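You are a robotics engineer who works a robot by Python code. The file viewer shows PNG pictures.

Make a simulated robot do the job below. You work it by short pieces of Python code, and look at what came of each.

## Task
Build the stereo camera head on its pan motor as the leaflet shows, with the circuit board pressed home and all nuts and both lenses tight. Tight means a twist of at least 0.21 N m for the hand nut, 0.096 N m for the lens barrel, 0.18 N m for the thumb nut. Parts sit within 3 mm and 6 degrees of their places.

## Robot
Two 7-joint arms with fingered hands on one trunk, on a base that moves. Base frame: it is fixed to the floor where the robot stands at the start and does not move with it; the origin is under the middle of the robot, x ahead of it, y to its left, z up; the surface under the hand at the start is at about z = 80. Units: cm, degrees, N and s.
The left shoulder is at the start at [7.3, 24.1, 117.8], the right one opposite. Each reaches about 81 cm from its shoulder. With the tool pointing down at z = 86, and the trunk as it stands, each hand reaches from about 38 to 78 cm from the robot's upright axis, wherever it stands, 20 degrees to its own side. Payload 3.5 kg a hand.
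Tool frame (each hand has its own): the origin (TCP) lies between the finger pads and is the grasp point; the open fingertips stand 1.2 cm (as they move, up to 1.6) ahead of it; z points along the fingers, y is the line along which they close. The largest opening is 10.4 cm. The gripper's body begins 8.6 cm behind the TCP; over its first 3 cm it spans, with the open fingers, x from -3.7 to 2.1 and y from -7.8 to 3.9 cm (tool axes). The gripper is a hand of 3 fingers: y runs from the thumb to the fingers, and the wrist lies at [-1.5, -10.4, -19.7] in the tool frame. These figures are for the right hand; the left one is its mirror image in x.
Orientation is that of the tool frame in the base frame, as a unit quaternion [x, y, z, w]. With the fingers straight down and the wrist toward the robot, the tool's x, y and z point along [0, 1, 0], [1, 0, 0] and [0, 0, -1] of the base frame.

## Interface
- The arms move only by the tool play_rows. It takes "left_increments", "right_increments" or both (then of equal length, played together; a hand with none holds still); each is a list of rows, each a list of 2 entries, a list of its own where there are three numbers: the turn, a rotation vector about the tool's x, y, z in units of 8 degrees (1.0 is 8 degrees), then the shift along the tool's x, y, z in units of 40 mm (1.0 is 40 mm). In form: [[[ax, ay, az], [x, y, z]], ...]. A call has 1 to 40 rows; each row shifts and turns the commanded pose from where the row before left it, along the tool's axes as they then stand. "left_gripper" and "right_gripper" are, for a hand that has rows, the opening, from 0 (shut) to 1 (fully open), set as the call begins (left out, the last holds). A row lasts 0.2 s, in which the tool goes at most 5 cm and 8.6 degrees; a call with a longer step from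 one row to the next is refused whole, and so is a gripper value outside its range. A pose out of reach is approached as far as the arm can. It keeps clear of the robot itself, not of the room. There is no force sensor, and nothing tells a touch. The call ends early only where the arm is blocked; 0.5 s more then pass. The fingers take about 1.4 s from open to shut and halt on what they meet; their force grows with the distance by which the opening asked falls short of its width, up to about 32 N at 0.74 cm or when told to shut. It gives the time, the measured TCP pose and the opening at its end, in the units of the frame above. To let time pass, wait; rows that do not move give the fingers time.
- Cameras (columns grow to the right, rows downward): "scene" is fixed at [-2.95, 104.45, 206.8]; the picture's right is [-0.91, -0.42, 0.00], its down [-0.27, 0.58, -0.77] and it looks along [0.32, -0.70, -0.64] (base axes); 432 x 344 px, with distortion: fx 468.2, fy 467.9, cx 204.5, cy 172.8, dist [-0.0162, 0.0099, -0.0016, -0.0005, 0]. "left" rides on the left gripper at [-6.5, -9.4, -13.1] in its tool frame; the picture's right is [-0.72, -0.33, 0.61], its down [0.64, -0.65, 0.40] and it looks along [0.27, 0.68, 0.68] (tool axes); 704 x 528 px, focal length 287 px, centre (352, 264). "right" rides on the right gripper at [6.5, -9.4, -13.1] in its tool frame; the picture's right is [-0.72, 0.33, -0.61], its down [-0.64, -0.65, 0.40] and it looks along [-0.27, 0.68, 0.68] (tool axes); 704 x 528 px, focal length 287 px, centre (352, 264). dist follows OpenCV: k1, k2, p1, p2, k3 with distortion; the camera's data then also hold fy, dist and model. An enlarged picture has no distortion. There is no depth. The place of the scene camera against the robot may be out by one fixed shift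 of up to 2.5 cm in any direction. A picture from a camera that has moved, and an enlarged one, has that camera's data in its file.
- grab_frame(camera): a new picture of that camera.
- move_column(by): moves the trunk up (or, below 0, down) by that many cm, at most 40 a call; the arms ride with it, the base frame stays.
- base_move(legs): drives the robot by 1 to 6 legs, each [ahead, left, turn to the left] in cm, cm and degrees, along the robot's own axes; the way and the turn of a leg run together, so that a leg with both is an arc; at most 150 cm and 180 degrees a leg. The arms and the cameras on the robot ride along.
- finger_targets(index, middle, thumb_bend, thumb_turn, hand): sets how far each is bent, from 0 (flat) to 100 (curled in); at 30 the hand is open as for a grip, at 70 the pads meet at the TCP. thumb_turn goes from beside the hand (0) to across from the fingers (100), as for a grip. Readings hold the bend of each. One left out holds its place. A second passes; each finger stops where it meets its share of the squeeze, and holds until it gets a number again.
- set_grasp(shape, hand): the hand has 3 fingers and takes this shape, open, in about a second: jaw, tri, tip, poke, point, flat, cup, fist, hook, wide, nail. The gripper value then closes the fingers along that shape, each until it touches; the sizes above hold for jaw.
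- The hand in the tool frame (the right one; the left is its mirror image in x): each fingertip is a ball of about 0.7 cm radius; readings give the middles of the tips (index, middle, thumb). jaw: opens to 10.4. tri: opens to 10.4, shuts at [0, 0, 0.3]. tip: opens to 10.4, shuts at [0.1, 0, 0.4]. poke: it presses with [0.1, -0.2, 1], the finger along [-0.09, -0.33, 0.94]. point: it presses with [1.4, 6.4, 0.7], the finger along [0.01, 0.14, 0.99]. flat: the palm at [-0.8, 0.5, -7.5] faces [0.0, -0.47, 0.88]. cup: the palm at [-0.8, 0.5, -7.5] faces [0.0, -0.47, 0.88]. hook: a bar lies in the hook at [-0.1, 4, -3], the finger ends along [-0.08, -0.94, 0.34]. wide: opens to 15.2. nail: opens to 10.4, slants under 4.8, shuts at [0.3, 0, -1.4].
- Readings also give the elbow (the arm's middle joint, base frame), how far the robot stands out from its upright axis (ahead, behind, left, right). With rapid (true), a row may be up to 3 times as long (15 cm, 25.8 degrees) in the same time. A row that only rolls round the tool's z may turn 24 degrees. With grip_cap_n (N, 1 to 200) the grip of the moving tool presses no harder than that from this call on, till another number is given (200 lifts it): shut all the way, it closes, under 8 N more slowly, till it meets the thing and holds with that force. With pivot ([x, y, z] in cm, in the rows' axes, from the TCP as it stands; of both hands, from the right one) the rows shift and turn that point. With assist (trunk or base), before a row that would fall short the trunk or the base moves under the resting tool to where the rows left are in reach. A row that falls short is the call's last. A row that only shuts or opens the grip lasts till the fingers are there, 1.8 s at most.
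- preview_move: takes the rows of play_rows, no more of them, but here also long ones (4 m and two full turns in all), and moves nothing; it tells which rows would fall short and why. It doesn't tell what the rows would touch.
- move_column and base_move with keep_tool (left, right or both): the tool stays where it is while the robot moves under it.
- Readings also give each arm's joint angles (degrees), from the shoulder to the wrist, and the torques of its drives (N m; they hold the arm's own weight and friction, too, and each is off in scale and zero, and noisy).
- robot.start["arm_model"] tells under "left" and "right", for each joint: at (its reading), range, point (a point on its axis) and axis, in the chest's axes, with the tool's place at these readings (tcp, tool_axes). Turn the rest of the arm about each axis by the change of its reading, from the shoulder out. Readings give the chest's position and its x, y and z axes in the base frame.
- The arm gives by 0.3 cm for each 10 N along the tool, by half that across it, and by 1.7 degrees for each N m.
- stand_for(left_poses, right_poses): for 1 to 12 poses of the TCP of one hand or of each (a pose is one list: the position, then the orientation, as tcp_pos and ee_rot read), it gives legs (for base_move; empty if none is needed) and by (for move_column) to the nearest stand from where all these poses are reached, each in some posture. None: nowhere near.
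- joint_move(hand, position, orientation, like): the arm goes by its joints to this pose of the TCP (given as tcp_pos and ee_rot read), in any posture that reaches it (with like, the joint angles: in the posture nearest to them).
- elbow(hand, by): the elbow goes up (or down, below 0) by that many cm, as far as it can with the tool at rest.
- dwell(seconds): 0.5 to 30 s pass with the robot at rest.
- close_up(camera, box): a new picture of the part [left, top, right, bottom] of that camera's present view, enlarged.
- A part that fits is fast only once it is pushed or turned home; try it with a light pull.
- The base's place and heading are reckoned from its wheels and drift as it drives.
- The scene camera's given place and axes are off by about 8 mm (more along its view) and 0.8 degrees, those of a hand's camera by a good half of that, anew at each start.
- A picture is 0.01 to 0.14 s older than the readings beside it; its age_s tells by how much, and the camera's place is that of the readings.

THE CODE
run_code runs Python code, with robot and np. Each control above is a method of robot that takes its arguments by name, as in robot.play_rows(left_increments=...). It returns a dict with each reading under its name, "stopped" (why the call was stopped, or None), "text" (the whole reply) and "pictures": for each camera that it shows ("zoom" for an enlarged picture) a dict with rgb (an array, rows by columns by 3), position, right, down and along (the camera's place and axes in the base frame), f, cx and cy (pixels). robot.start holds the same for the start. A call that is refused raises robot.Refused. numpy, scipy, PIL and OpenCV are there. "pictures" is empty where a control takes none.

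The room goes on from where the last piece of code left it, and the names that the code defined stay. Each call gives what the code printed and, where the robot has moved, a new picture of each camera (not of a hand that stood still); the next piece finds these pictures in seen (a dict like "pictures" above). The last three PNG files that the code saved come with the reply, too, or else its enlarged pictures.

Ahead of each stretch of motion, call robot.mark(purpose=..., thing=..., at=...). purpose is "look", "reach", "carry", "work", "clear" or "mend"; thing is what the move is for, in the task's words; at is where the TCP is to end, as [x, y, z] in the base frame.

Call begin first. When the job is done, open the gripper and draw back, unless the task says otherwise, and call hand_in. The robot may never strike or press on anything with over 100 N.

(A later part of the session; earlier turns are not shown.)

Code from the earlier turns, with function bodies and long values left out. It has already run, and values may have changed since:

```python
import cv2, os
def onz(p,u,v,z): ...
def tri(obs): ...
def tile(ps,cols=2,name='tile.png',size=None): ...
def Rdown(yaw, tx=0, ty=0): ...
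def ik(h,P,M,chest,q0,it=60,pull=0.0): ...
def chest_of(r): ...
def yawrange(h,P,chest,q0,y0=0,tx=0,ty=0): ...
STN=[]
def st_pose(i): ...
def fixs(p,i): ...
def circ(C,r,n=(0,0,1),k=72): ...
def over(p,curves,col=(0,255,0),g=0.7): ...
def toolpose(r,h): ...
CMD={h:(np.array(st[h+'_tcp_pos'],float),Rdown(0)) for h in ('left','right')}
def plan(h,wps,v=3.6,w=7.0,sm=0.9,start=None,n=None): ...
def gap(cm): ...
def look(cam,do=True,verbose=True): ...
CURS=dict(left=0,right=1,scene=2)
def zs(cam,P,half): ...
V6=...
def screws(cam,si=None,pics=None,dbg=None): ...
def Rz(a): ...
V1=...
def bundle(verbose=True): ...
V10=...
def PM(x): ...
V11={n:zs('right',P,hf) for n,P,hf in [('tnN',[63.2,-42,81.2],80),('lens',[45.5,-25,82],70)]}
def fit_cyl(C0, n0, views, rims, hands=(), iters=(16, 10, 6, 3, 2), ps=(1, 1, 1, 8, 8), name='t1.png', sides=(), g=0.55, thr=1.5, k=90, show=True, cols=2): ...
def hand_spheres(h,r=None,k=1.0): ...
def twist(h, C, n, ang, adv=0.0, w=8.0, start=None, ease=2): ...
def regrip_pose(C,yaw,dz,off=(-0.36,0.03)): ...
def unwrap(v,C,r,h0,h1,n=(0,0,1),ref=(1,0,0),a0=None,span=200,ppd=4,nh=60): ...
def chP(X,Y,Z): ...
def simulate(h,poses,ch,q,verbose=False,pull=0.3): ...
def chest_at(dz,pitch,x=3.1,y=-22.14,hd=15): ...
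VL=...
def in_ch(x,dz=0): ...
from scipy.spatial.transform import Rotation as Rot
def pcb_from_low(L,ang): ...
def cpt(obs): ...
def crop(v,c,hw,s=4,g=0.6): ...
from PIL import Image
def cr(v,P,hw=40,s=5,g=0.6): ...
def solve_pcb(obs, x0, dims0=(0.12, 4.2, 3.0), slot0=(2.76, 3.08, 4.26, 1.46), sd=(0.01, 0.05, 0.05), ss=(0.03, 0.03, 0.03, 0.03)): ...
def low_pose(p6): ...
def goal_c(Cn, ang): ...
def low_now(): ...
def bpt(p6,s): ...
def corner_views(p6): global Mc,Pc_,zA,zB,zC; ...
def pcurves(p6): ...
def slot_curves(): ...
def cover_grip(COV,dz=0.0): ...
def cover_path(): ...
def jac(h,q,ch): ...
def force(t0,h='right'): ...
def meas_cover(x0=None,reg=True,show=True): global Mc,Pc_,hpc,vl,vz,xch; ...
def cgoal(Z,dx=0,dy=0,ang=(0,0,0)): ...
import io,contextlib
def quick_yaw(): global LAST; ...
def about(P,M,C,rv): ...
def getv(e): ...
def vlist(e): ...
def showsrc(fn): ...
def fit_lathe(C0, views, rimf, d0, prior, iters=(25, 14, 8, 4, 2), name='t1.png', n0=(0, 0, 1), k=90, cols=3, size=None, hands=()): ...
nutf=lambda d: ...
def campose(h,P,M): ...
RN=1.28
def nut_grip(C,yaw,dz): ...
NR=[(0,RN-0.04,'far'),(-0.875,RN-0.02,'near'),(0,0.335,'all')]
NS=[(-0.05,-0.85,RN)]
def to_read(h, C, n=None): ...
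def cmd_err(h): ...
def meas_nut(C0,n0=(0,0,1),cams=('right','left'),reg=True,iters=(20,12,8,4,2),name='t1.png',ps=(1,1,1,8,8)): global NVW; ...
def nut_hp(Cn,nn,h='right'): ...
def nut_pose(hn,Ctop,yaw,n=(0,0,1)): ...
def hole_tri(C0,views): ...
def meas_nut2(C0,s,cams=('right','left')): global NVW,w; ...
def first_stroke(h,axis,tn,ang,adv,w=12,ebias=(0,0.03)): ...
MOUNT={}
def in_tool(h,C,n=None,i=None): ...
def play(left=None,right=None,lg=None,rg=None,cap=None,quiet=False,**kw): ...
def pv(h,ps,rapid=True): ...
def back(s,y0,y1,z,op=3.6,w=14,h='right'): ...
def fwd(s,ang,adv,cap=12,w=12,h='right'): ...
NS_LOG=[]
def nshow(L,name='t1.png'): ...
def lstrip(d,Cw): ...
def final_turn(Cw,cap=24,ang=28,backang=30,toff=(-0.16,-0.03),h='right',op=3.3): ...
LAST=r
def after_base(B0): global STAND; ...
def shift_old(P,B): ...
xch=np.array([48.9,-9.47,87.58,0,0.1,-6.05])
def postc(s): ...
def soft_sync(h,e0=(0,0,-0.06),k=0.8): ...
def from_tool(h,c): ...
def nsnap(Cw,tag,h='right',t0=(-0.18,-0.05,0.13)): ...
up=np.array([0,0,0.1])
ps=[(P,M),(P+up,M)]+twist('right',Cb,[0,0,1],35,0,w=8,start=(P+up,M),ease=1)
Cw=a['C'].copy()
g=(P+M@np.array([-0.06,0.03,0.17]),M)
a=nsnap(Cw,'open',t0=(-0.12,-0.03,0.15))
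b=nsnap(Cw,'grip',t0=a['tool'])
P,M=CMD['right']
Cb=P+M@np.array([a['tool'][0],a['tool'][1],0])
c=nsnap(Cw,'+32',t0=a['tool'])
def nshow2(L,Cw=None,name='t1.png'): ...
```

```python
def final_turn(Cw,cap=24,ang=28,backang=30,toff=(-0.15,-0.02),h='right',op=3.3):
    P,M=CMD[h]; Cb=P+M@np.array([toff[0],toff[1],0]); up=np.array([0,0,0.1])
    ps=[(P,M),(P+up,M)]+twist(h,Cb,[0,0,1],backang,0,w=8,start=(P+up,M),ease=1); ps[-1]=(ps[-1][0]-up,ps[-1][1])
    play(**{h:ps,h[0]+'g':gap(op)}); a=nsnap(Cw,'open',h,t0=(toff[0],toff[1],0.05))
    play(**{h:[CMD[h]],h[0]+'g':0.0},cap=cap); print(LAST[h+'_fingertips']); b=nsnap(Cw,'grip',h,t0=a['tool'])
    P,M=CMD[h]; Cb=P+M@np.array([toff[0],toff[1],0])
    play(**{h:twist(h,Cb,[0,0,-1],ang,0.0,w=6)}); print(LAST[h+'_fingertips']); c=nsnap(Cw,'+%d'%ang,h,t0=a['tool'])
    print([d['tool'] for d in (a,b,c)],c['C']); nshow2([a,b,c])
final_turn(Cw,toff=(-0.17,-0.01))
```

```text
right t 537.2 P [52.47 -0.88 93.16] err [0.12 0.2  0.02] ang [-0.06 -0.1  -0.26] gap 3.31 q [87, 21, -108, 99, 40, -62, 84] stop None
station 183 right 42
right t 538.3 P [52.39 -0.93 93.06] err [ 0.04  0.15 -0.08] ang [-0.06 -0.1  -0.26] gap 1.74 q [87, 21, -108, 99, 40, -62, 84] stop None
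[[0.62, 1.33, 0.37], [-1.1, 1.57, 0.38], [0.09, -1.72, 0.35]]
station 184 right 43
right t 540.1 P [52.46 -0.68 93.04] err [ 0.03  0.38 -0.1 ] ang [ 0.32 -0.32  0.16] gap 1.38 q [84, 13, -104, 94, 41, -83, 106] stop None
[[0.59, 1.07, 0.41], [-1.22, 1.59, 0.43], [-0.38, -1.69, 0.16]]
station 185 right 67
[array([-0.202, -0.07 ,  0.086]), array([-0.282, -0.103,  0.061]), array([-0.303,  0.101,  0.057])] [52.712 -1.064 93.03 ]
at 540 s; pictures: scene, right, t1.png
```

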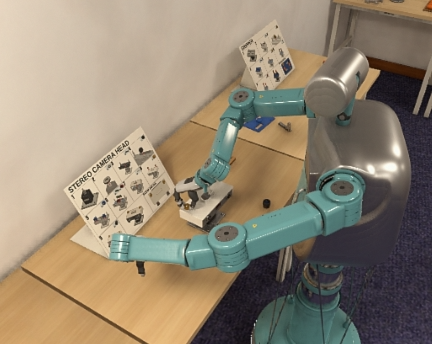

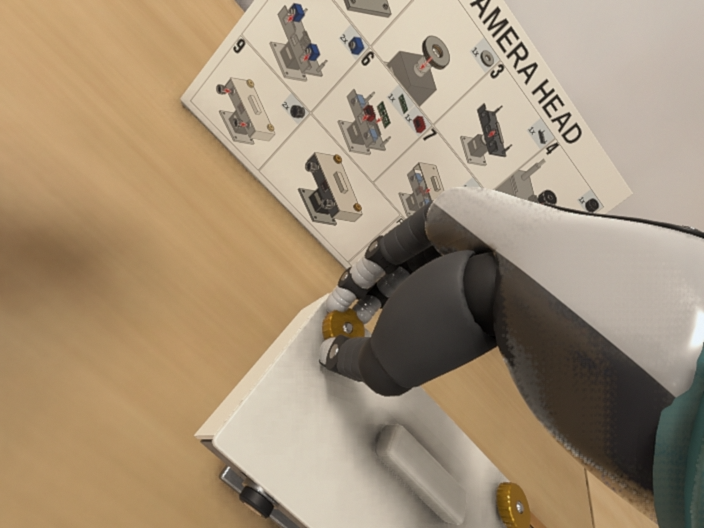

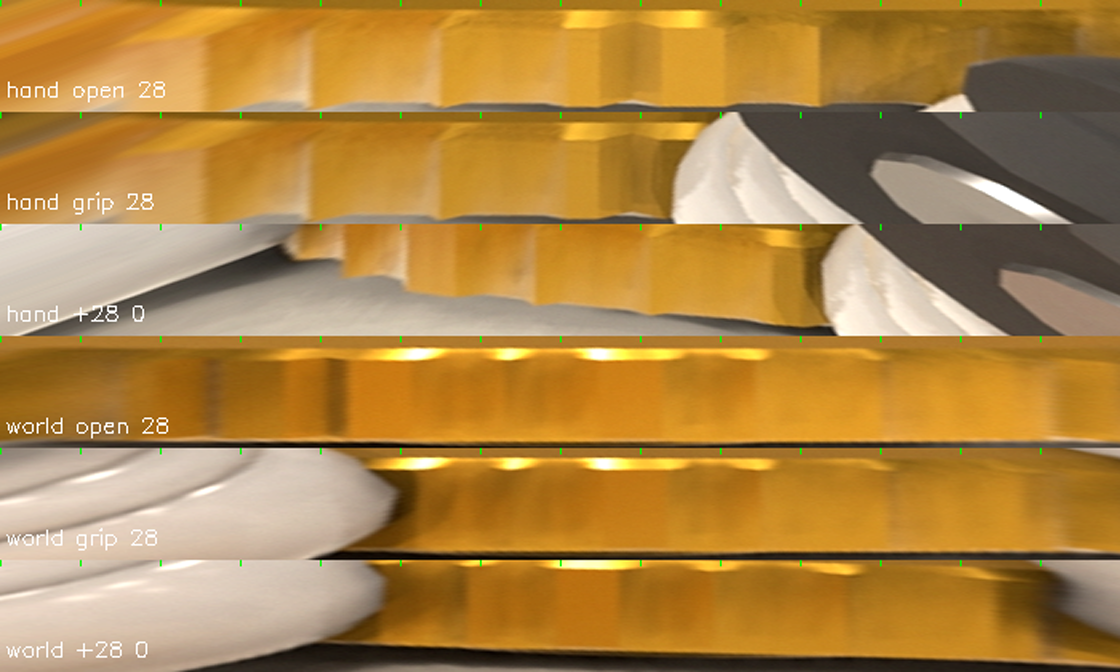

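```python
a,b,c=NS_LOG[-3:]
P,M=CMD['right']
robot.mark(purpose='clear',thing='thumb nut',at=[float(v) for v in P+np.array([0,0,0.4])])
play(right=[(P,M),(P+np.array([0,0,0.15]),M),(P+np.array([0,0,0.3]),M)],rg=gap(3.6),cap=12)
e=nsnap(Cw,'after',t0=(-0.15,0,0.35)); print(e['tool'],e['C'],a['C'])
c['C']=e['C']
nshow2([a,c,e])
```

```text
right t 542.2 P [52.55 -1.   93.36] err [ 0.12  0.06 -0.08] ang [ 0.16 -0.32 -0.32] gap 3.67 q [84, 13, -103, 94, 41, -84, 106] stop None
station 186 right 67
[-0.251  0.02   0.388] [52.609 -1.285 93.03 ] [52.589 -1.261 93.03 ]
at 542 s; pictures: scene, right, t1.png
```

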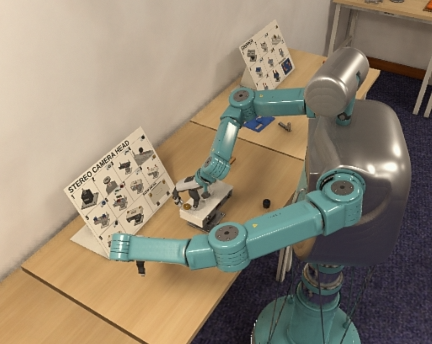

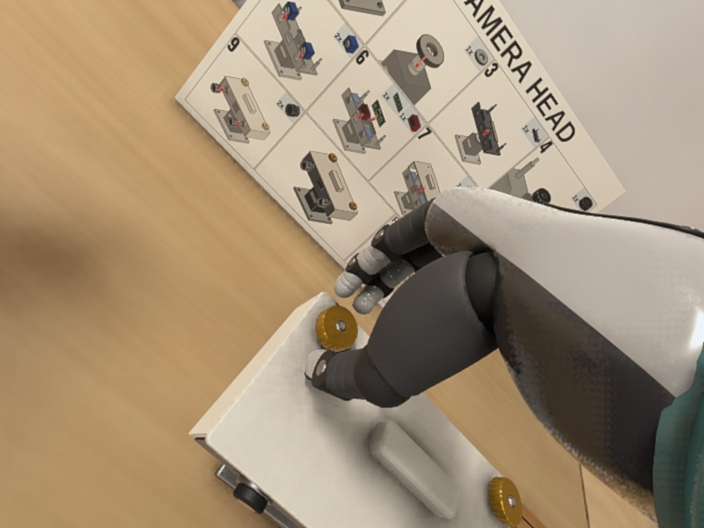

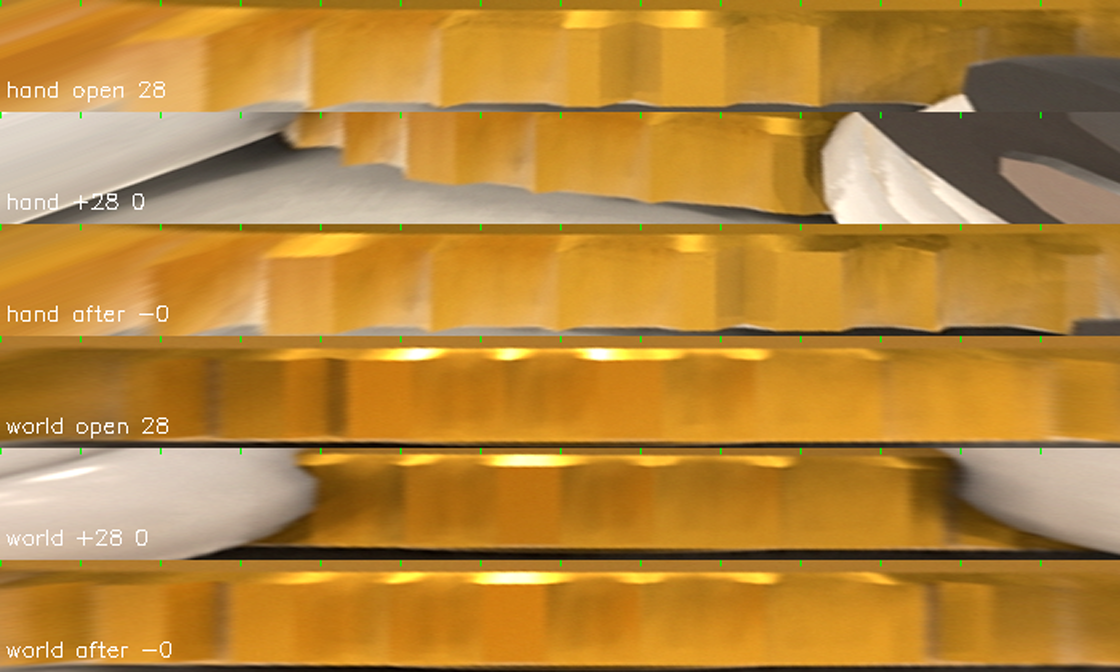

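```python
robot.mark(purpose='work',thing='thumb nut',at=[52.6,-1.1,93.1])
P,M=CMD['right']
Cb=P+M@np.array([e['tool'][0],e['tool'][1],0])
ps=twist('right',Cb,[0,0,1],28,0,w=8,ease=1); Pe,Me=ps[-1]
tgt=Cb-Me@np.array([-0.09,-0.03,0])+np.array([0,0,-0.31])
ps=[(p+(tgt-Pe)*(i+1)/len(ps),m) for i,(p,m) in enumerate(ps)]
play(right=ps); a=nsnap(Cw,'open',t0=(-0.09,-0.03,0.07)); print(a['tool'])
play(right=[CMD['right']],rg=0.0,cap=24); print(LAST['right_fingertips'])
P,M=CMD['right']; Cb=P+M@np.array([a['tool'][0],a['tool'][1],0])
play(right=twist('right',Cb,[0,0,-1],27,0.0,w=6)); print(LAST['right_fingertips']); c=nsnap(Cw,'+27',t0=a['tool']); print(c['tool'],c['C'],a['C'])
c['C']=a['C']; nshow2([a,c])
```

```text
right t 543.6 P [52.65 -1.04 93.2 ] err [0.22 0.18 0.07] ang [-0.14 -0.45 -0.26] gap 3.67 q [88, 21, -108, 99, 40, -62, 85] stop None
station 187 right 41
[-0.087 -0.112  0.12 ]
right t 545.1 P [52.65 -0.99 93.15] err [0.22 0.23 0.02] ang [-0.04 -0.51 -0.42] gap 1.78 q [88, 21, -108, 99, 40, -62, 85] stop None
[[0.68, 1.33, 0.39], [-1.1, 1.3, 0.3], [0.08, -1.91, 0.22]]
right t 547.0 P [52.63 -0.89 93.17] err [0.14 0.37 0.04] ang [-0.08 -0.24  0.3 ] gap 1.44 q [85, 13, -104, 94, 42, -82, 105] stop None
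[[0.64, 1.11, 0.41], [-1.26, 1.54, 0.39], [-0.3, -1.72, 0.13]]
station 188 right 66
[-0.391 -0.109  0.103] [52.614 -1.288 93.03 ] [52.618 -1.276 93.03 ]
at 547 s; pictures: scene, right, t1.png
```

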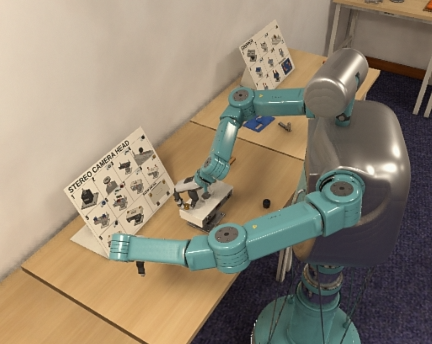

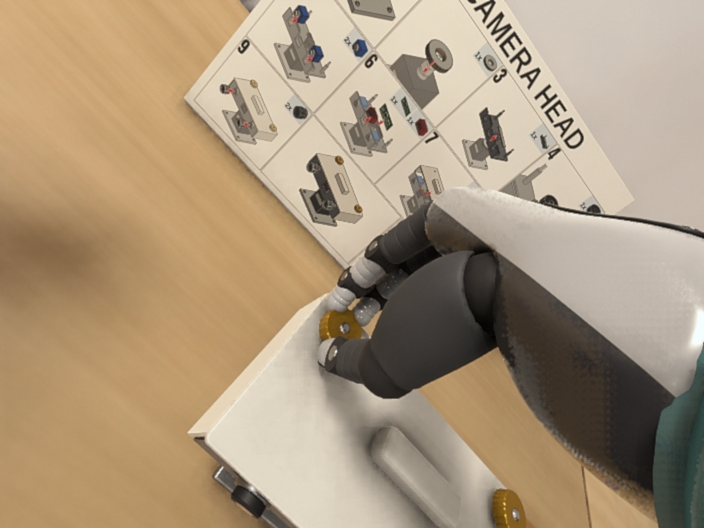

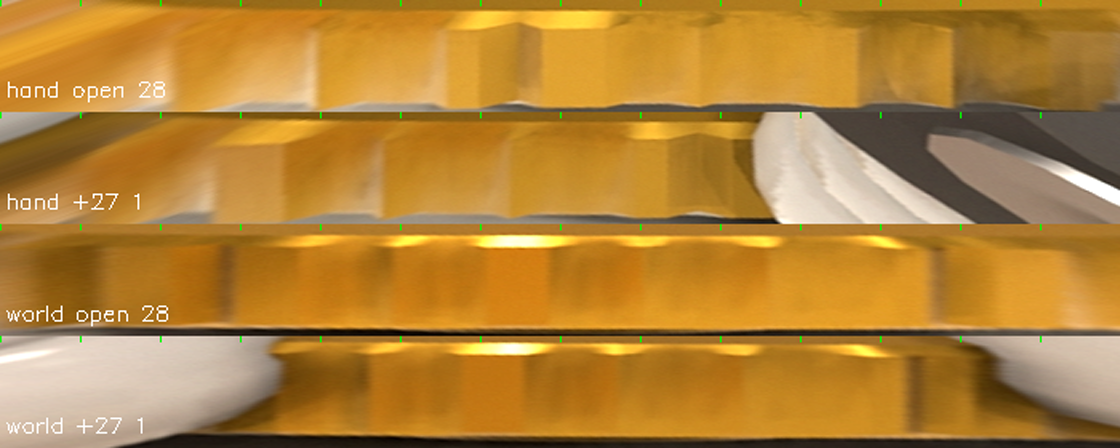

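```python
print({k:(v[1] if isinstance(v,tuple) else type(v)) for k,v in VL.items()})
LV={k:(fixs(v[0],v[1]) if v[1] is not None else fixs(v[0],96)) for k,v in VL.items()}
for nm,V,s in (('V1',V1,1),('V6',V6,6),('V10',V10,10),('V11',V11,11)):
    if 'lens' in V: LV[nm]=fixs(V['lens'],s)
print({k:np.round(v['position'],1).tolist() for k,v in LV.items()})
tile([dict(v,rgb=(255*(v['rgb']/255.)**0.6).astype(np.uint8)) for v in LV.values()],4,'t1.png',size=(480,360))
```

```text
{'lens1': 53, 'lens2': 2, 'lens1s': 2, 'lens2b': 54, 'lens1b': 54, 's96': None}
{'lens1': [31.8, -30.6, 105.7], 'lens2': [-3.3, 104.0, 207.5], 'lens1s': [-3.3, 104.0, 207.5], 'lens2b': [30.9, 20.6, 101.9], 'lens1b': [30.9, 20.6, 101.9], 's96': [35.1, -32.9, 101.7], 'V1': [37.0, -27.3, 128.0], 'V6': [39.7, -9.0, 105.1], 'V10': [45.9, -39.0, 128.0], 'V11': [62.7, -41.1, 99.9]}
at 547 s; pictures: t1.png
```

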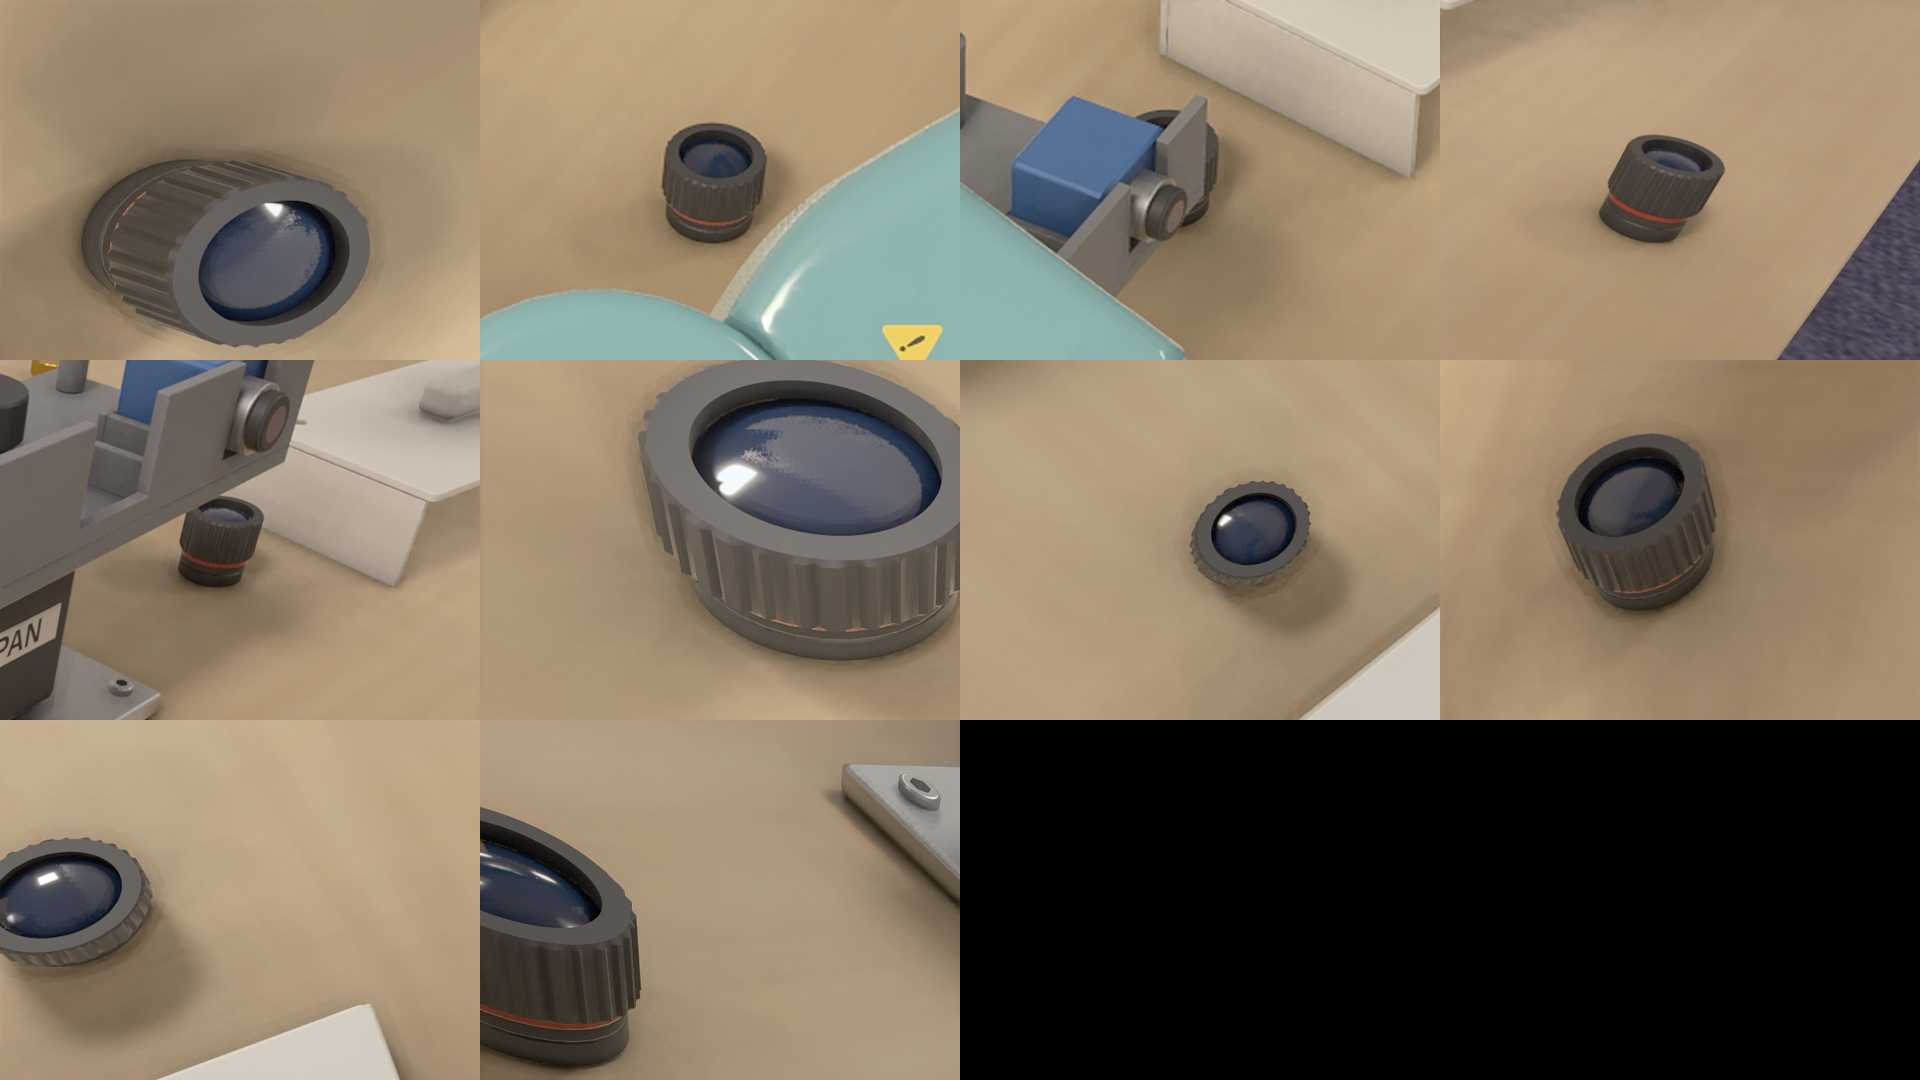

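```python
k=704/480.
o=tri([(LV['lens1'],268*k,262*k),(LV['V1'],(1253-960)*k,(529-360)*k),(LV['V6'],(1633-1440)*k,(492-360)*k),(LV['lens1b'],224*k,(512-360)*k)]); print(o)
L1=o[0]
lensf=lambda d: ([(0,d[0]-0.03,'far'),(0,d[1],'all'),(-d[2],d[0]-0.02,'near'),(-d[3],d[4],'near')],[(-0.1,-d[2]+0.05,d[0]),(-d[3]+0.5,-d[3]+0.05,d[4])])
G=lambda v: dict(v,rgb=(255*(v['rgb']/255.)**0.6).astype(np.uint8))
vs1=[G(LV[n]) for n in ('lens1','V1','V6','lens1b','s96','V11')]
xl=fit_lathe(L1,vs1,lensf,[1.85,1.28,2.0,L1[2]-80.05,1.55],(0.3,0.3,0.3,0.2,0.2,0.3,0.3,0.2),iters=None,name='t1.png',size=(600,450))
```

```text
(array([ 46.424, -25.758,  82.571]), [array([ 5.9, -0.5]), array([1.7, 1.3]), array([-3.9,  2. ]), array([2.6, 1.3])])
[ 46.424 -25.758  82.571   1.85    1.28    2.      2.521   1.55 ]
at 547 s; pictures: t1.png
```

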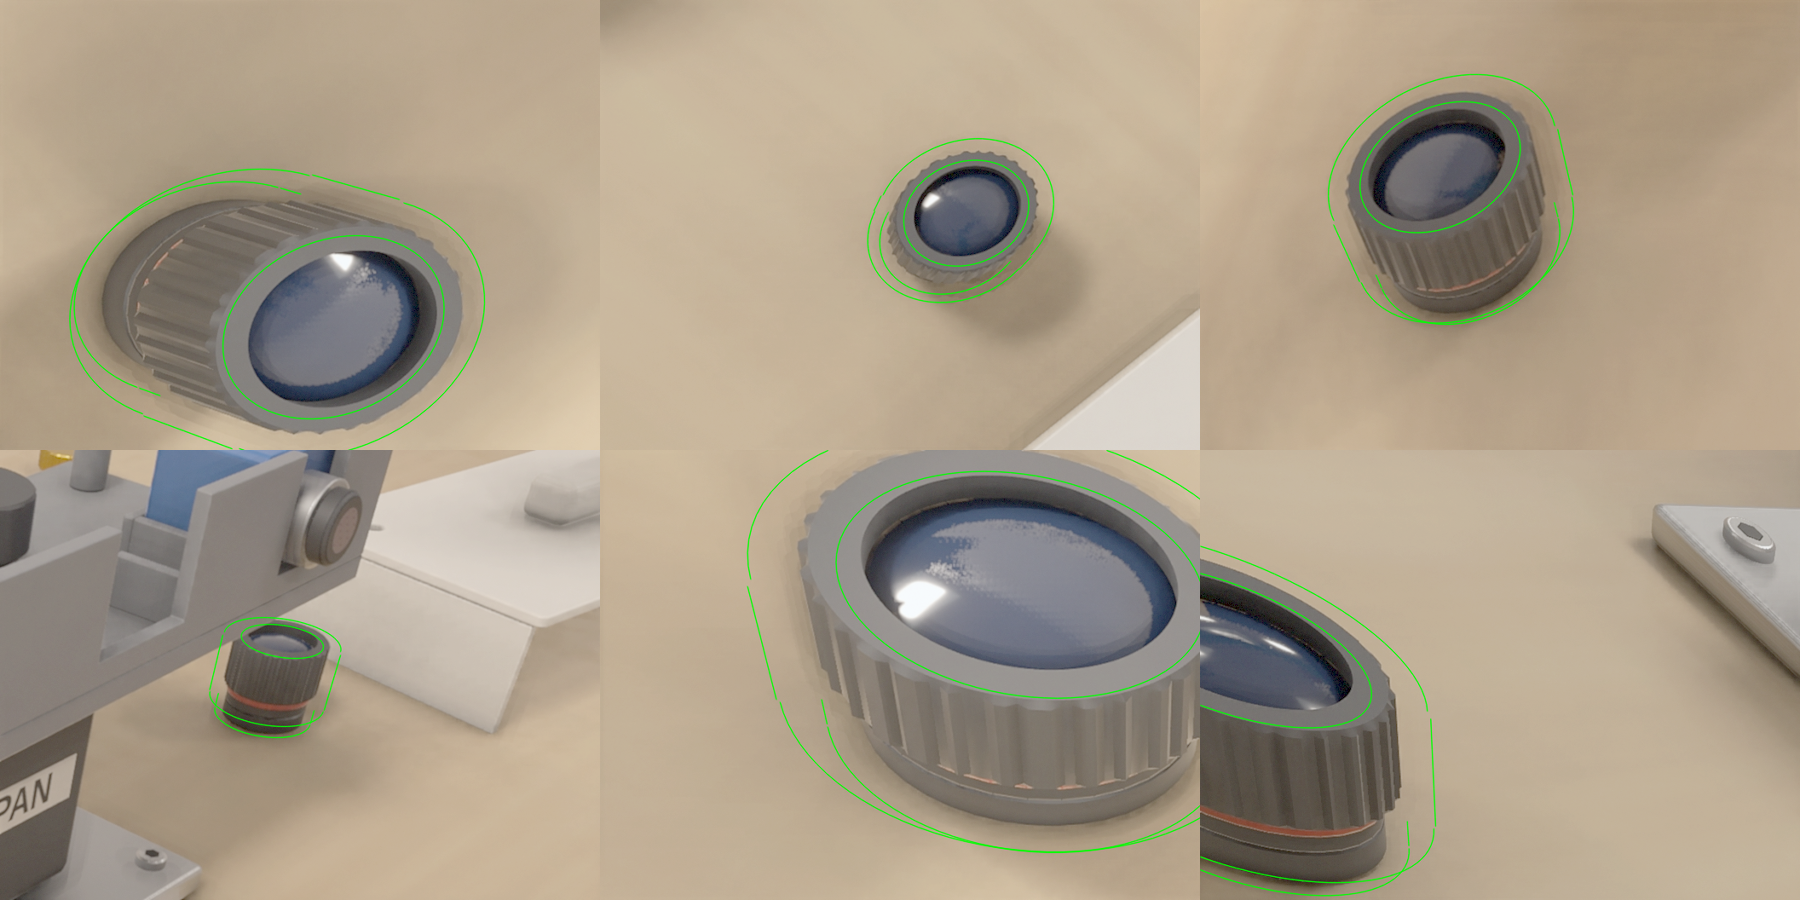

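```python
xl=fit_lathe(L1+[0,0,0.07],vs1,lensf,[1.5,1.07,1.5,2.6,1.27],(0.3,0.3,0.3,0.2,0.2,0.3,0.3,0.2),iters=(14,10,6,4,2),name='t1.png',size=(600,450))
o=tri([(LV['lens2'],(715-480)*k,153*k),(LV['lens2b'],(1674-1440)*k,157*k)]); print(o)
def rawv(i): return G(fixs(STN[i]['pic'],i))
print(onz(rawv(138),113,143,xl[2]),onz(rawv(138),145,332,xl[2]),onz(rawv(131),286,173,xl[2]),onz(rawv(119),323,212,xl[2]))
```

```text
[ 46.441 -25.738  82.672   1.483   1.092   1.555   2.646   1.287]
(array([ 28.229, -26.929,  80.889]), [array([-58.3, -47.2]), array([78.5, 73.2])])
[ 30.723 -25.627  82.672] [ 46.272 -25.779  82.672] [ 30.919 -25.854  82.672] [ 31.049 -25.812  82.672]
at 547 s; pictures: t1.png
```

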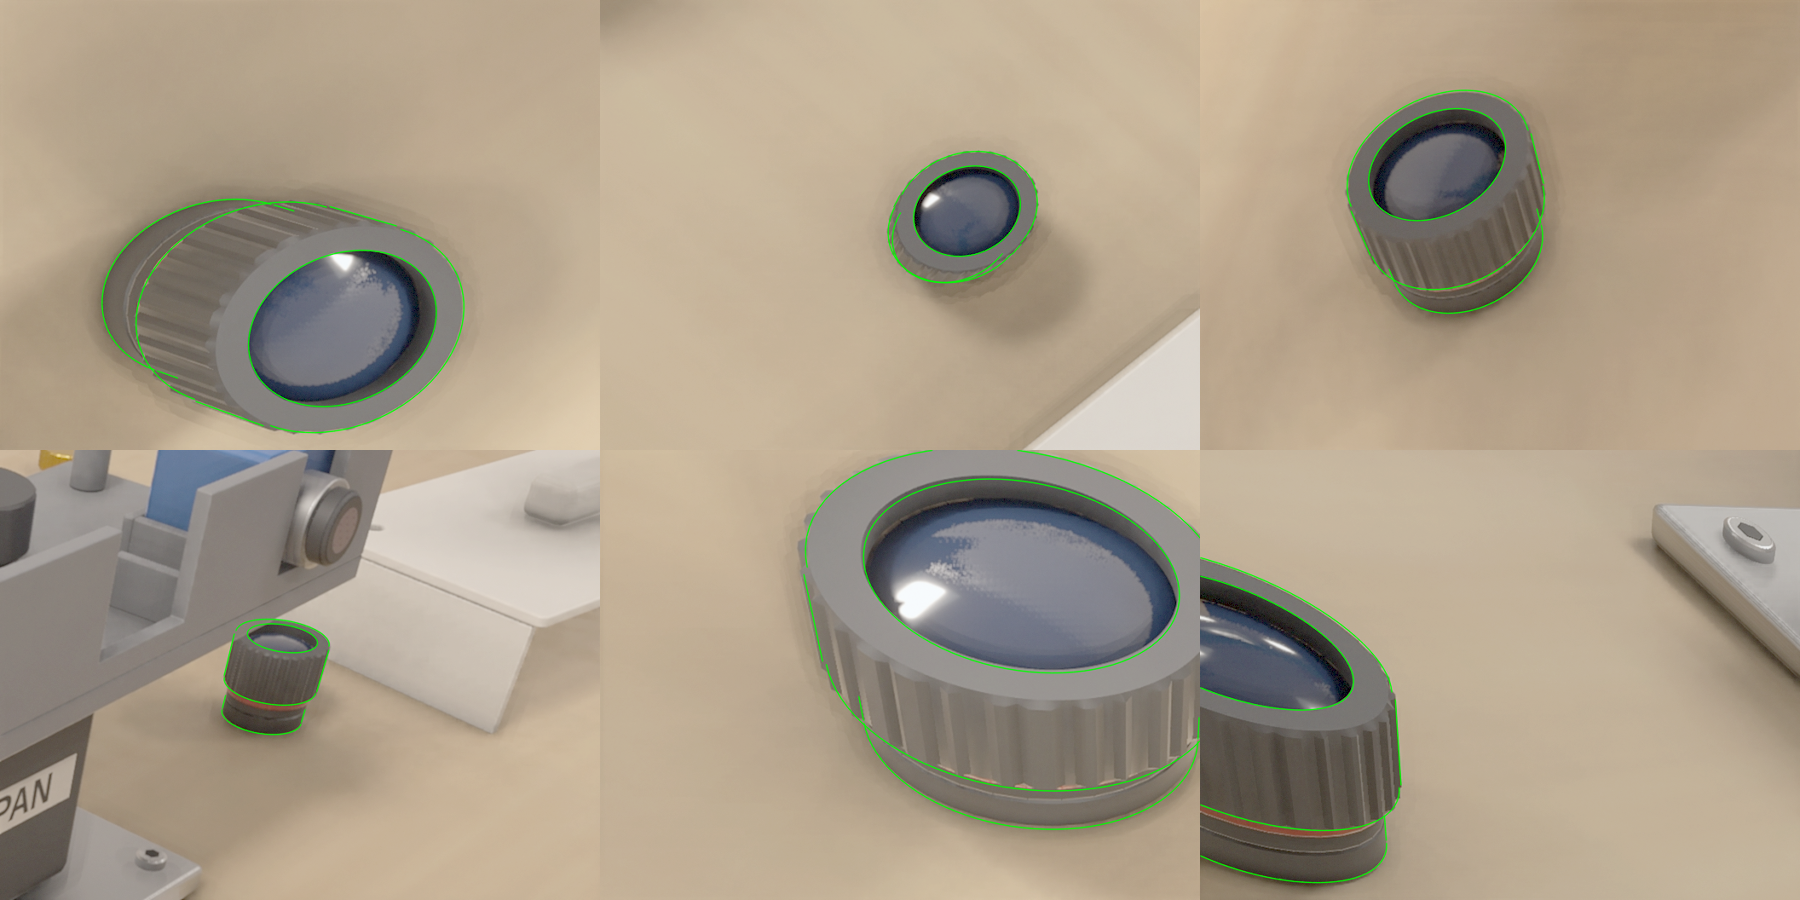

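```python
v=rawv(138); print('edge',onz(v,0,85,80.05),onz(v,200,135,80.05),onz(v,410,200,80.05))
v=rawv(168); print('edge',onz(v,0,37,80.05),onz(v,200,135,80.05),onz(v,380,220,80.05))
v=rawv(178); print('edge L',onz(v,641,0,80.05),onz(v,700,215,80.05))
xch[5]=-9.15; Pc_,Mc=PM(xch); print(chP(2.395,8.62,5.45))
def Rlens(phi,hd=None):
    z=Mc[:,0]*np.array([1,1,0]); z/=np.linalg.norm(z); y=np.array([0,0,-1.]); x=np.cross(y,z)
    return Rot.from_rotvec(z*np.radians(phi)).as_matrix()@np.stack([x,y,z],1)
def rollrange(h,P,ch,q0,p0=0,lim=(-150,150)):
    q,e=ik(h,P,Rlens(p0),ch,q0,120,0.3)
    if e>0.2: return None
    out=[]
    for s in (-1,1):
        qq=q.copy(); y=p0
        while lim[0]<y+5*s<lim[1]:
            q2,e=ik(h,P,Rlens(y+5*s),ch,qq,30,0.3)
            if e>0.2 or abs(q2-qq).max()>30: break
            qq=q2;y+=5*s
        out.append(y)
    return out,q
def pitch_of(dz): return 8.6-0.44*dz
LM={s:chP(-7.9,s*6.615,2.13) for s in (1,-1)}; print(LM)
q0=np.array([40,30,-60,100,0,-30,20.])
import time; T=time.time()
for dz in (0,9,-10):
  for bx in (-10,-20):
    for by in (-11,4,16):
      for hd in (15,):
        ch=chest_at(dz,pitch_of(dz),bx,by,hd)
        rr=[rollrange('right',LM[s],ch,q0) for s in (-1,1)]
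        print(dz,bx,by,hd,[(k[0],k[1].round().tolist()) if k else None for k in rr])
print(time.time()-T)
```

```text
edge [ 24.494 -31.511  80.05 ] [ 25.4   -17.521  80.05 ] [30.988 18.977 80.05 ]
edge [ 25.553 -22.32   80.05 ] [27.716 -7.235 80.05 ] [30.873 19.585 80.05 ]
edge L [ 24.175 -12.465  80.05 ] [30.403 18.745 80.05 ]
[52.645 -1.342 93.026]
{1: array([42.156, -1.684, 89.724]), -1: array([ 40.052, -14.745,  89.724])}
0 -10 -11 15 [([-70, 145], [85.0, 22.0, -115.0, 122.0, 23.0, -109.0, -49.0]), ([-55, 145], [87.0, -1.0, -112.0, 94.0, 34.0, -101.0, -53.0])]
0 -10 4 15 [([-50, 145], [77.0, 57.0, -114.0, 139.0, 2.0, -99.0, -61.0]), ([-75, 145], [86.0, 27.0, -115.0, 122.0, 21.0, -105.0, -52.0])]
0 -10 16 15 [([-95, 145], [65.0, 86.0, -105.0, 140.0, -9.0, -73.0, -68.0]), ([-60, 145], [80.0, 54.0, -114.0, 135.0, 5.0, -97.0, -62.0])]
0 -20 -11 15 [([-85, 145], [90.0, 25.0, -115.0, 106.0, 25.0, -90.0, -58.0]), ([-55, 145], [90.0, 1.0, -114.0, 76.0, 35.0, -84.0, -63.0])]
0 -20 4 15 [([-80, 145], [85.0, 56.0, -112.0, 122.0, 11.0, -82.0, -67.0]), ([-90, 145], [91.0, 29.0, -115.0, 105.0, 24.0, -86.0, -61.0])]
0 -20 16 15 [([-110, 145], [77.0, 78.0, -105.0, 123.0, 5.0, -63.0, -75.0]), ([-85, 145], [87.0, 52.0, -113.0, 117.0, 14.0, -79.0, -68.0])]
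9 -10 -11 15 [([-75, 145], [72.0, 19.0, -119.0, 104.0, 14.0, -97.0, -49.0]), ([-45, 145], [73.0, -5.0, -118.0, 74.0, 26.0, -89.0, -54.0])]
9 -10 4 15 [([-70, 145], [65.0, 49.0, -117.0, 120.0, -4.0, -89.0, -55.0]), ([-80, 145], [73.0, 23.0, -119.0, 104.0, 13.0, -93.0, -50.0])]
9 -10 16 15 [([-125, 145], [57.0, 72.0, -111.0, 121.0, -16.0, -70.0, -57.0]), ([-75, 145], [68.0, 47.0, -117.0, 116.0, -1.0, -86.0, -55.0])]
9 -20 -11 15 [([-85, 145], [77.0, 18.0, -119.0, 87.0, 19.0, -79.0, -55.0]), ([-20, 130], [73.0, -8.0, -118.0, 50.0, 30.0, -70.0, -65.0])]
9 -20 4 15 [([-140, 145], [74.0, 46.0, -117.0, 103.0, 5.0, -72.0, -59.0]), ([-85, 145], [78.0, 21.0, -120.0, 85.0, 19.0, -75.0, -57.0])]
9 -20 16 15 [([-145, 145], [67.0, 65.0, -111.0, 104.0, -4.0, -57.0, -62.0]), ([-145, 145], [75.0, 43.0, -117.0, 98.0, 8.0, -70.0, -59.0])]
-10 -10 -11 15 [([-85, 20], [110.0, 19.0, -114.0, 136.0, 46.0, -113.0, -39.0]), ([-50, 145], [102.0, 1.0, -104.0, 107.0, 45.0, -112.0, -53.0])]
-10 -10 4 15 [None, ([-85, 20], [104.0, 28.0, -109.0, 137.0, 38.0, -114.0, -50.0])]
-10 -10 16 15 [None, None]
-10 -20 -11 15 [([-85, 145], [104.0, 30.0, -107.0, 121.0, 36.0, -101.0, -62.0]), ([-70, 145], [105.0, 5.0, -106.0, 92.0, 43.0, -96.0, -65.0])]
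-10 -20 4 15 [([-70, 145], [98.0, 64.0, -102.0, 137.0, 24.0, -91.0, -77.0]), ([-85, 145], [104.0, 34.0, -107.0, 120.0, 34.0, -97.0, -66.0])]
-10 -20 16 15 [([-60, 145], [87.0, 90.0, -93.0, 138.0, 21.0, -69.0, -90.0]), ([-75, 145], [99.0, 61.0, -103.0, 132.0, 25.0, -89.0, -77.0])]
6.929269075393677
at 547 s; pictures: none, as the robot has not moved
```

```python
LEN={1:np.array([46.44,-25.74,82.67]),2:np.array([30.8,-25.75,82.67])}
qp=np.array([70,30,-90,90,30,-70,60.]); ql=np.array(LAST['left_joint angles'])
res=[]
for dz in (9,14):
  for bx in (-10,-15,-20):
    for by in (4,9,14):
      for hd in (15,0,-12):
        ch=chest_at(dz,max(0,pitch_of(dz)),bx,by,hd)
        rr=[rollrange('right',LM[s],ch,q0,lim=(-135,100)) for s in (-1,1)]
        if None in rr: continue
        e1=ik('right',LEN[1]-[0,0,0.4],Rdown(-10),ch,qp,100,0.3); e2=ik('right',LEN[2]-[0,0,0.4],Rdown(-20),ch,qp,100,0.3)
        el=ik('left',np.array([37,24,93.]),Rdown(-65),ch,ql,100,0.3)
        res.append((dz,bx,by,hd,rr[0][0],rr[1][0],round(e1[1],1),round(e1[0][3]),round(e2[1],1),round(e2[0][3]),round(el[1],1),round(el[0][3])))
for k in res:
    if k[4][0]<=-95 and k[5][0]<=-95 and k[6]<0.2 and k[8]<0.2: print(k)
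```

```text
(9, -10, 9, 0, [-120, 95], [-130, 95], np.float64(0.0), 77, np.float64(0.0), 113, np.float64(0.0), 101)
(9, -10, 14, 0, [-130, 95], [-130, 95], np.float64(0.0), 72, np.float64(0.0), 110, np.float64(0.0), 100)
(9, -10, 14, -12, [-130, 95], [-110, 95], np.float64(0.0), 53, np.float64(0.0), 100, np.float64(0.0), 113)
(9, -15, 9, 15, [-120, 95], [-105, 95], np.float64(0.0), 78, np.float64(0.0), 114, np.float64(0.0), 63)
(9, -15, 14, 15, [-130, 95], [-95, 95], np.float64(0.0), 73, np.float64(0.0), 109, np.float64(0.0), 63)
(9, -15, 14, 0, [-130, 95], [-115, 95], np.float64(0.0), 53, np.float64(0.0), 100, np.float64(0.0), 86)
(9, -20, 9, 15, [-130, 95], [-105, 95], np.float64(0.0), 61, np.float64(0.0), 105, np.float64(0.0), 34)
(9, -20, 14, 15, [-130, 95], [-130, 95], np.float64(0.0), 54, np.float64(0.0), 100, np.float64(0.0), 32)
(14, -10, 9, 15, [-130, 95], [-110, 95], np.float64(0.0), 79, np.float64(0.0), 110, np.float64(0.0), 71)
(14, -10, 14, 15, [-130, 95], [-130, 95], np.float64(0.0), 73, np.float64(0.0), 106, np.float64(0.0), 70)
(14, -10, 14, 0, [-130, 95], [-95, 95], np.float64(0.0), 55, np.float64(0.0), 98, np.float64(0.0), 91)
(14, -15, 14, 15, [-130, 95], [-105, 95], np.float64(0.0), 57, np.float64(0.0), 98, np.float64(0.0), 48)
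at 547 s; pictures: none, as the robot has not moved
```

```python
chn=chest_at(8.8,4.7,-12,12,0); ch=chest_of(LAST); q=np.array(LAST['right_joint angles'])
print('pick1 here',yawrange('right',LEN[1]-[0,0,0.4],ch,q,0))
print('pick2 there',yawrange('right',LEN[2]-[0,0,0.4],chn,q,0))
B0=np.array([2.9,-10.9,15.0]); B1=np.array([-12,12,0.])
def ride(P,M,B0=B0,B1=B1):
    Rr=Rz(B1[2]-B0[2]); return Rr@(P-np.r_[B0[:2],0])+np.r_[B1[:2],0],Rr@M
for psi in (30,60,90,120,150):
    Pl=np.array([41.,-29,97]); Ml=Rdown(psi)
    ps=plan('right',[(np.array([50,-12,99.]),Rdown(psi*0.4)),(LEN[1]+[0,-1,9],Rdown(psi*0.9)),(LEN[1]-[0,0,0.4],Ml),(LEN[1]+[0,0,3],Ml),(Pl,Ml)])
    e,mg,q1=simulate('right',ps,ch,q)
    P2,M2=ride(Pl,Ml)
    for phi in (-30,):
        ps=plan('right',[(chP(-13,6.6,3.5),Rlens(phi)),(chP(-9,6.615,2.13),Rlens(phi))],start=(P2,M2))
        e2,mg2,q2=simulate('right',ps,chn,q1)
        tw=twist('right',chP(-8,6.615,2.13),Mc[:,0],110,0,w=8,start=ps[-1]); e3,mg3,q3=simulate('right',tw,chn,q2)
        tw2=twist('right',chP(-8,6.615,2.13),Mc[:,0],-195,0,w=8,start=tw[-1]); e4,mg4,q4=simulate('right',tw2,chn,q3)
        print(psi,e,mg.min(),q1.round(),np.round(P2,0),'|',len(ps),e2,mg2.min(),q2.round(),'|',e3,e4,mg4.min())
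```

```text
pick1 here [(-95, array([  54.,   32.,  -82.,   93.,   50., -114.,  171.])), (255, array([  89.,   22., -132.,   89.,   90.,  -82., -171.]))]
pick2 there [(-150, array([  51.,   34.,  -58.,   61.,   51., -114.,  171.])), (335, array([  64.,   67., -104.,  108., -163.,   56.,  -77.]))]
30 1.89 1.0 [ 51.  88. -74. 143.  39. -50.  56.] [ 20. -15.  97.] | 29 4.95 1.0 [  1. -22.  -8. 101. -45. -50. 171.] | 4.89 45.06 1.0
60 0.0 5.0 [ 70.  91. -91. 139.  65. -36.   9.] [ 20. -15.  97.] | 27 0.0 5.0 [  74.    9. -122.   87.   20.  -94.  -81.] | 0.0 0.0 2.0
90 0.0 17.0 [ 69.  86. -85. 127. 102. -45. -46.] [ 20. -15.  97.] | 24 0.0 15.0 [  73.   10. -121.   87.   19.  -95.  -82.] | 0.0 0.0 2.0
120 0.0 23.0 [ 65.  76. -76. 117. 113. -66. -75.] [ 20. -15.  97.] | 21 0.0 14.0 [  72.   10. -120.   87.   18.  -95.  -83.] | 0.0 0.0 2.0
150 0.0 27.0 [ 68.  66. -77. 109. 113. -86. -95.] [ 20. -15.  97.] | 19 0.0 14.0 [  72.   10. -119.   87.   17.  -95.  -84.] | 0.0 0.0 2.0
at 547 s; pictures: none, as the robot has not moved
```

```python
LD=dict(R=1.483,ri=1.092,hk=1.555,H=2.646,rb=1.287)
LR=[(0,LD['R']-0.03,'far'),(0,LD['ri'],'all'),(-LD['hk'],LD['R']-0.02,'near'),(-LD['H'],LD['rb'],'near')]; LS=[(-0.1,-LD['hk']+0.05,LD['R']),(-LD['H']+0.5,-LD['H']+0.05,LD['rb'])]
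P,M=CMD['right']
robot.mark(purpose='clear',thing='thumb nut',at=[float(v) for v in P+np.array([0,0,2.5])])
play(right=[(P,M),(P+np.array([0,0,0.15]),M),(P+np.array([0,0,0.9]),M),(P+np.array([0,0,2.2]),M)],rg=gap(4.1),cap=12)
soft_sync('right'); P,M=CMD['right']
G1=regrip_pose(LEN[1],165,3.2,(-0.15,-0.03)); G0=regrip_pose(LEN[1],165,-0.4,(-0.15,-0.03))
robot.mark(purpose='reach',thing='lens',at=[float(v) for v in G0[0]])
ps=plan('right',[(P+np.array([-0.5,-3,2.5]),Rdown(22),3.0,8),(np.array([48.5,-17,98.5]),Rdown(100),3.6,8),(G1[0]+np.array([0,-0.5,10.5]),Rdown(148),3.4,8),(G1[0]+np.array([0,-0.3,5]),Rdown(165),2.4,8),(G1[0],G1[1],2.0,5)])
ok,t=pv('right',ps+[G0]); print(len(ps),t)
print(simulate('right',ps+[G0],chest_of(LAST),np.array(LAST['right_joint angles']),verbose=True))
def clearance(h,poses,r=None):
    # least distance of the hand's spheres to the head (cover box) over the poses
    r=r or LAST; P0,M0=toolpose(r,h); S=[(M0.T@(c-P0),rr) for c,rr in hand_spheres(h,r)]+[(np.array([6.5 if h=='right' else -6.5,-9.4,-13.1]),2.8),(np.array([-1.5 if h=='right' else 1.5,-10.4,-19.7]),4.5)]
    lo=np.array([-6.2,-10.45,0]); hi=np.array([4.4,10.45,5.55]); out=[]
    for Pq,Mq in poses:
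        dd=[]
        for c,rr in S:
            w=Mc.T@(Pq+Mq@c-Pc_); dd.append(np.linalg.norm(w-np.clip(w,lo,hi))-rr)
        out.append(min(dd))
    return np.round(out,1)
print(clearance('right',ps+[G0]))
```

```text
right t 549.8 P [52.58 -1.18 95.22] err [ 0.09  0.08 -0.11] ang [-0.08 -0.08 -0.27] gap 4.11 q [86, 14, -102, 96, 43, -85, 105] stop None
26 every row is in reach
right fingertips at the last pose, as now bent (base frame): [[43.5, -25.7, 81.8], [44.0, -24.1, 81.8], [49.1, -26.7, 81.9]]
0 [53. -2. 96.] [  86.   16. -102.   99.   43.  -83.  102.] 0.0 elbow [ 44. -31. 122.] wrist [ 42.  -4. 115.]
4 [52. -6. 98.] [  88.   34. -100.  112.   43.  -66.   75.] 0.0 elbow [ 43. -40. 123.] wrist [ 43. -12. 118.]
8 [ 50. -11.  98.] [  88.   49. -100.  115.   63.  -45.   29.] 0.0 elbow [ 40. -47. 124.] wrist [ 47. -21. 118.]
12 [ 49. -16.  98.] [ 85.  56. -94. 109. 101. -48. -35.] 0.0 elbow [ 38. -51. 123.] wrist [ 51. -26. 118.]
16 [ 47. -22.  97.] [ 77.  57. -85. 100. 115. -70. -76.] 0.0 elbow [ 37. -51. 121.] wrist [ 55. -30. 117.]
20 [ 46. -26.  94.] [  73.   53.  -84.   91.  113.  -88. -105.] 0.0 elbow [ 38. -50. 120.] wrist [ 57. -29. 114.]
24 [ 46. -26.  86.] [  67.   45.  -86.   81.  106.  -87. -119.] 0.0 elbow [ 39. -46. 116.] wrist [ 57. -27. 106.]
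(np.float64(0.0), array([81., 39., 45., 28., 48., 26., 49.]), array([  62.469,   41.645,  -86.191,   73.79 ,  104.251,  -84.962,
       -123.081]))
[1.3 1.9 2.7 3.3 3.6 3.7 3.7 3.8 3.9 3.9 4.  4.1 4.1 4.  3.8 3.4 3.1 2.9
 3.3 3.8 3.8 3.7 3.7 3.6 3.5 3.3 2.9]
at 550 s; pictures: scene, right
```

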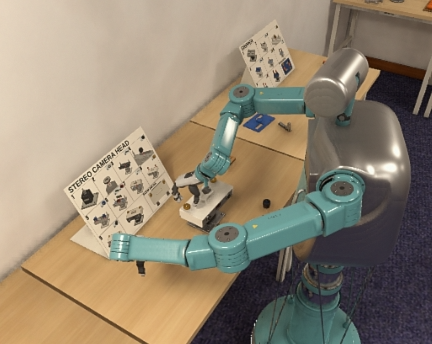

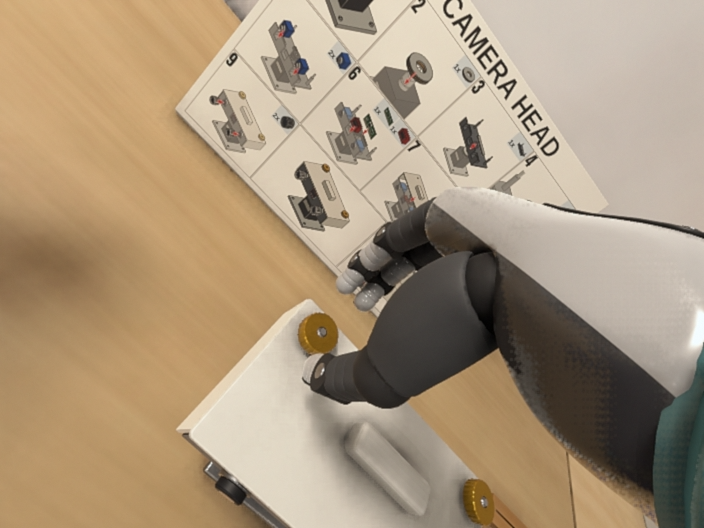

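```python
r=play(right=ps)
look('right',do=False); screws('right'); bundle(False)
va=G(zs('right',LEN[1]-[0,0,1.0],62))
C,n=fit_cyl(LEN[1],(0,0,1),[va],LR,hand_spheres('right'),sides=LS,iters=(30,16,8,4,2),ps=(1,1,0.002,0.002,0.002),name='t1.png',g=1.0)
print(in_tool('right',C))
VL['l2a']=zs('right',LEN[2]-[0,0,1.2],40)
C2,n=fit_cyl(LEN[2],(0,0,1),[G(VL['l2a']),LV['lens2b']],LR,(),sides=LS,iters=(30,16,8,4,2),ps=(1,1,0.002,0.002,0.002),name='t2.png',g=0.8)
```

```text
right t 555.5 P [ 46.23 -25.93  85.77] err [-0.14 -0.05 -0.1 ] ang [-0.18 -0.14 -0.53] gap 4.11 q [80, 43, -109, 80, 119, -76, -123] stop None
station 189 right 0
cyl [ 46.426 -25.691  82.67 ] n [0. 0. 1.] tilt 0.0
[-0.227 -0.148  3.082]
cyl [ 30.456 -25.421  82.67 ] n [ 0. -0.  1.] tilt 0.0
at 555 s; pictures: scene, right, t1.png, t2.png
```

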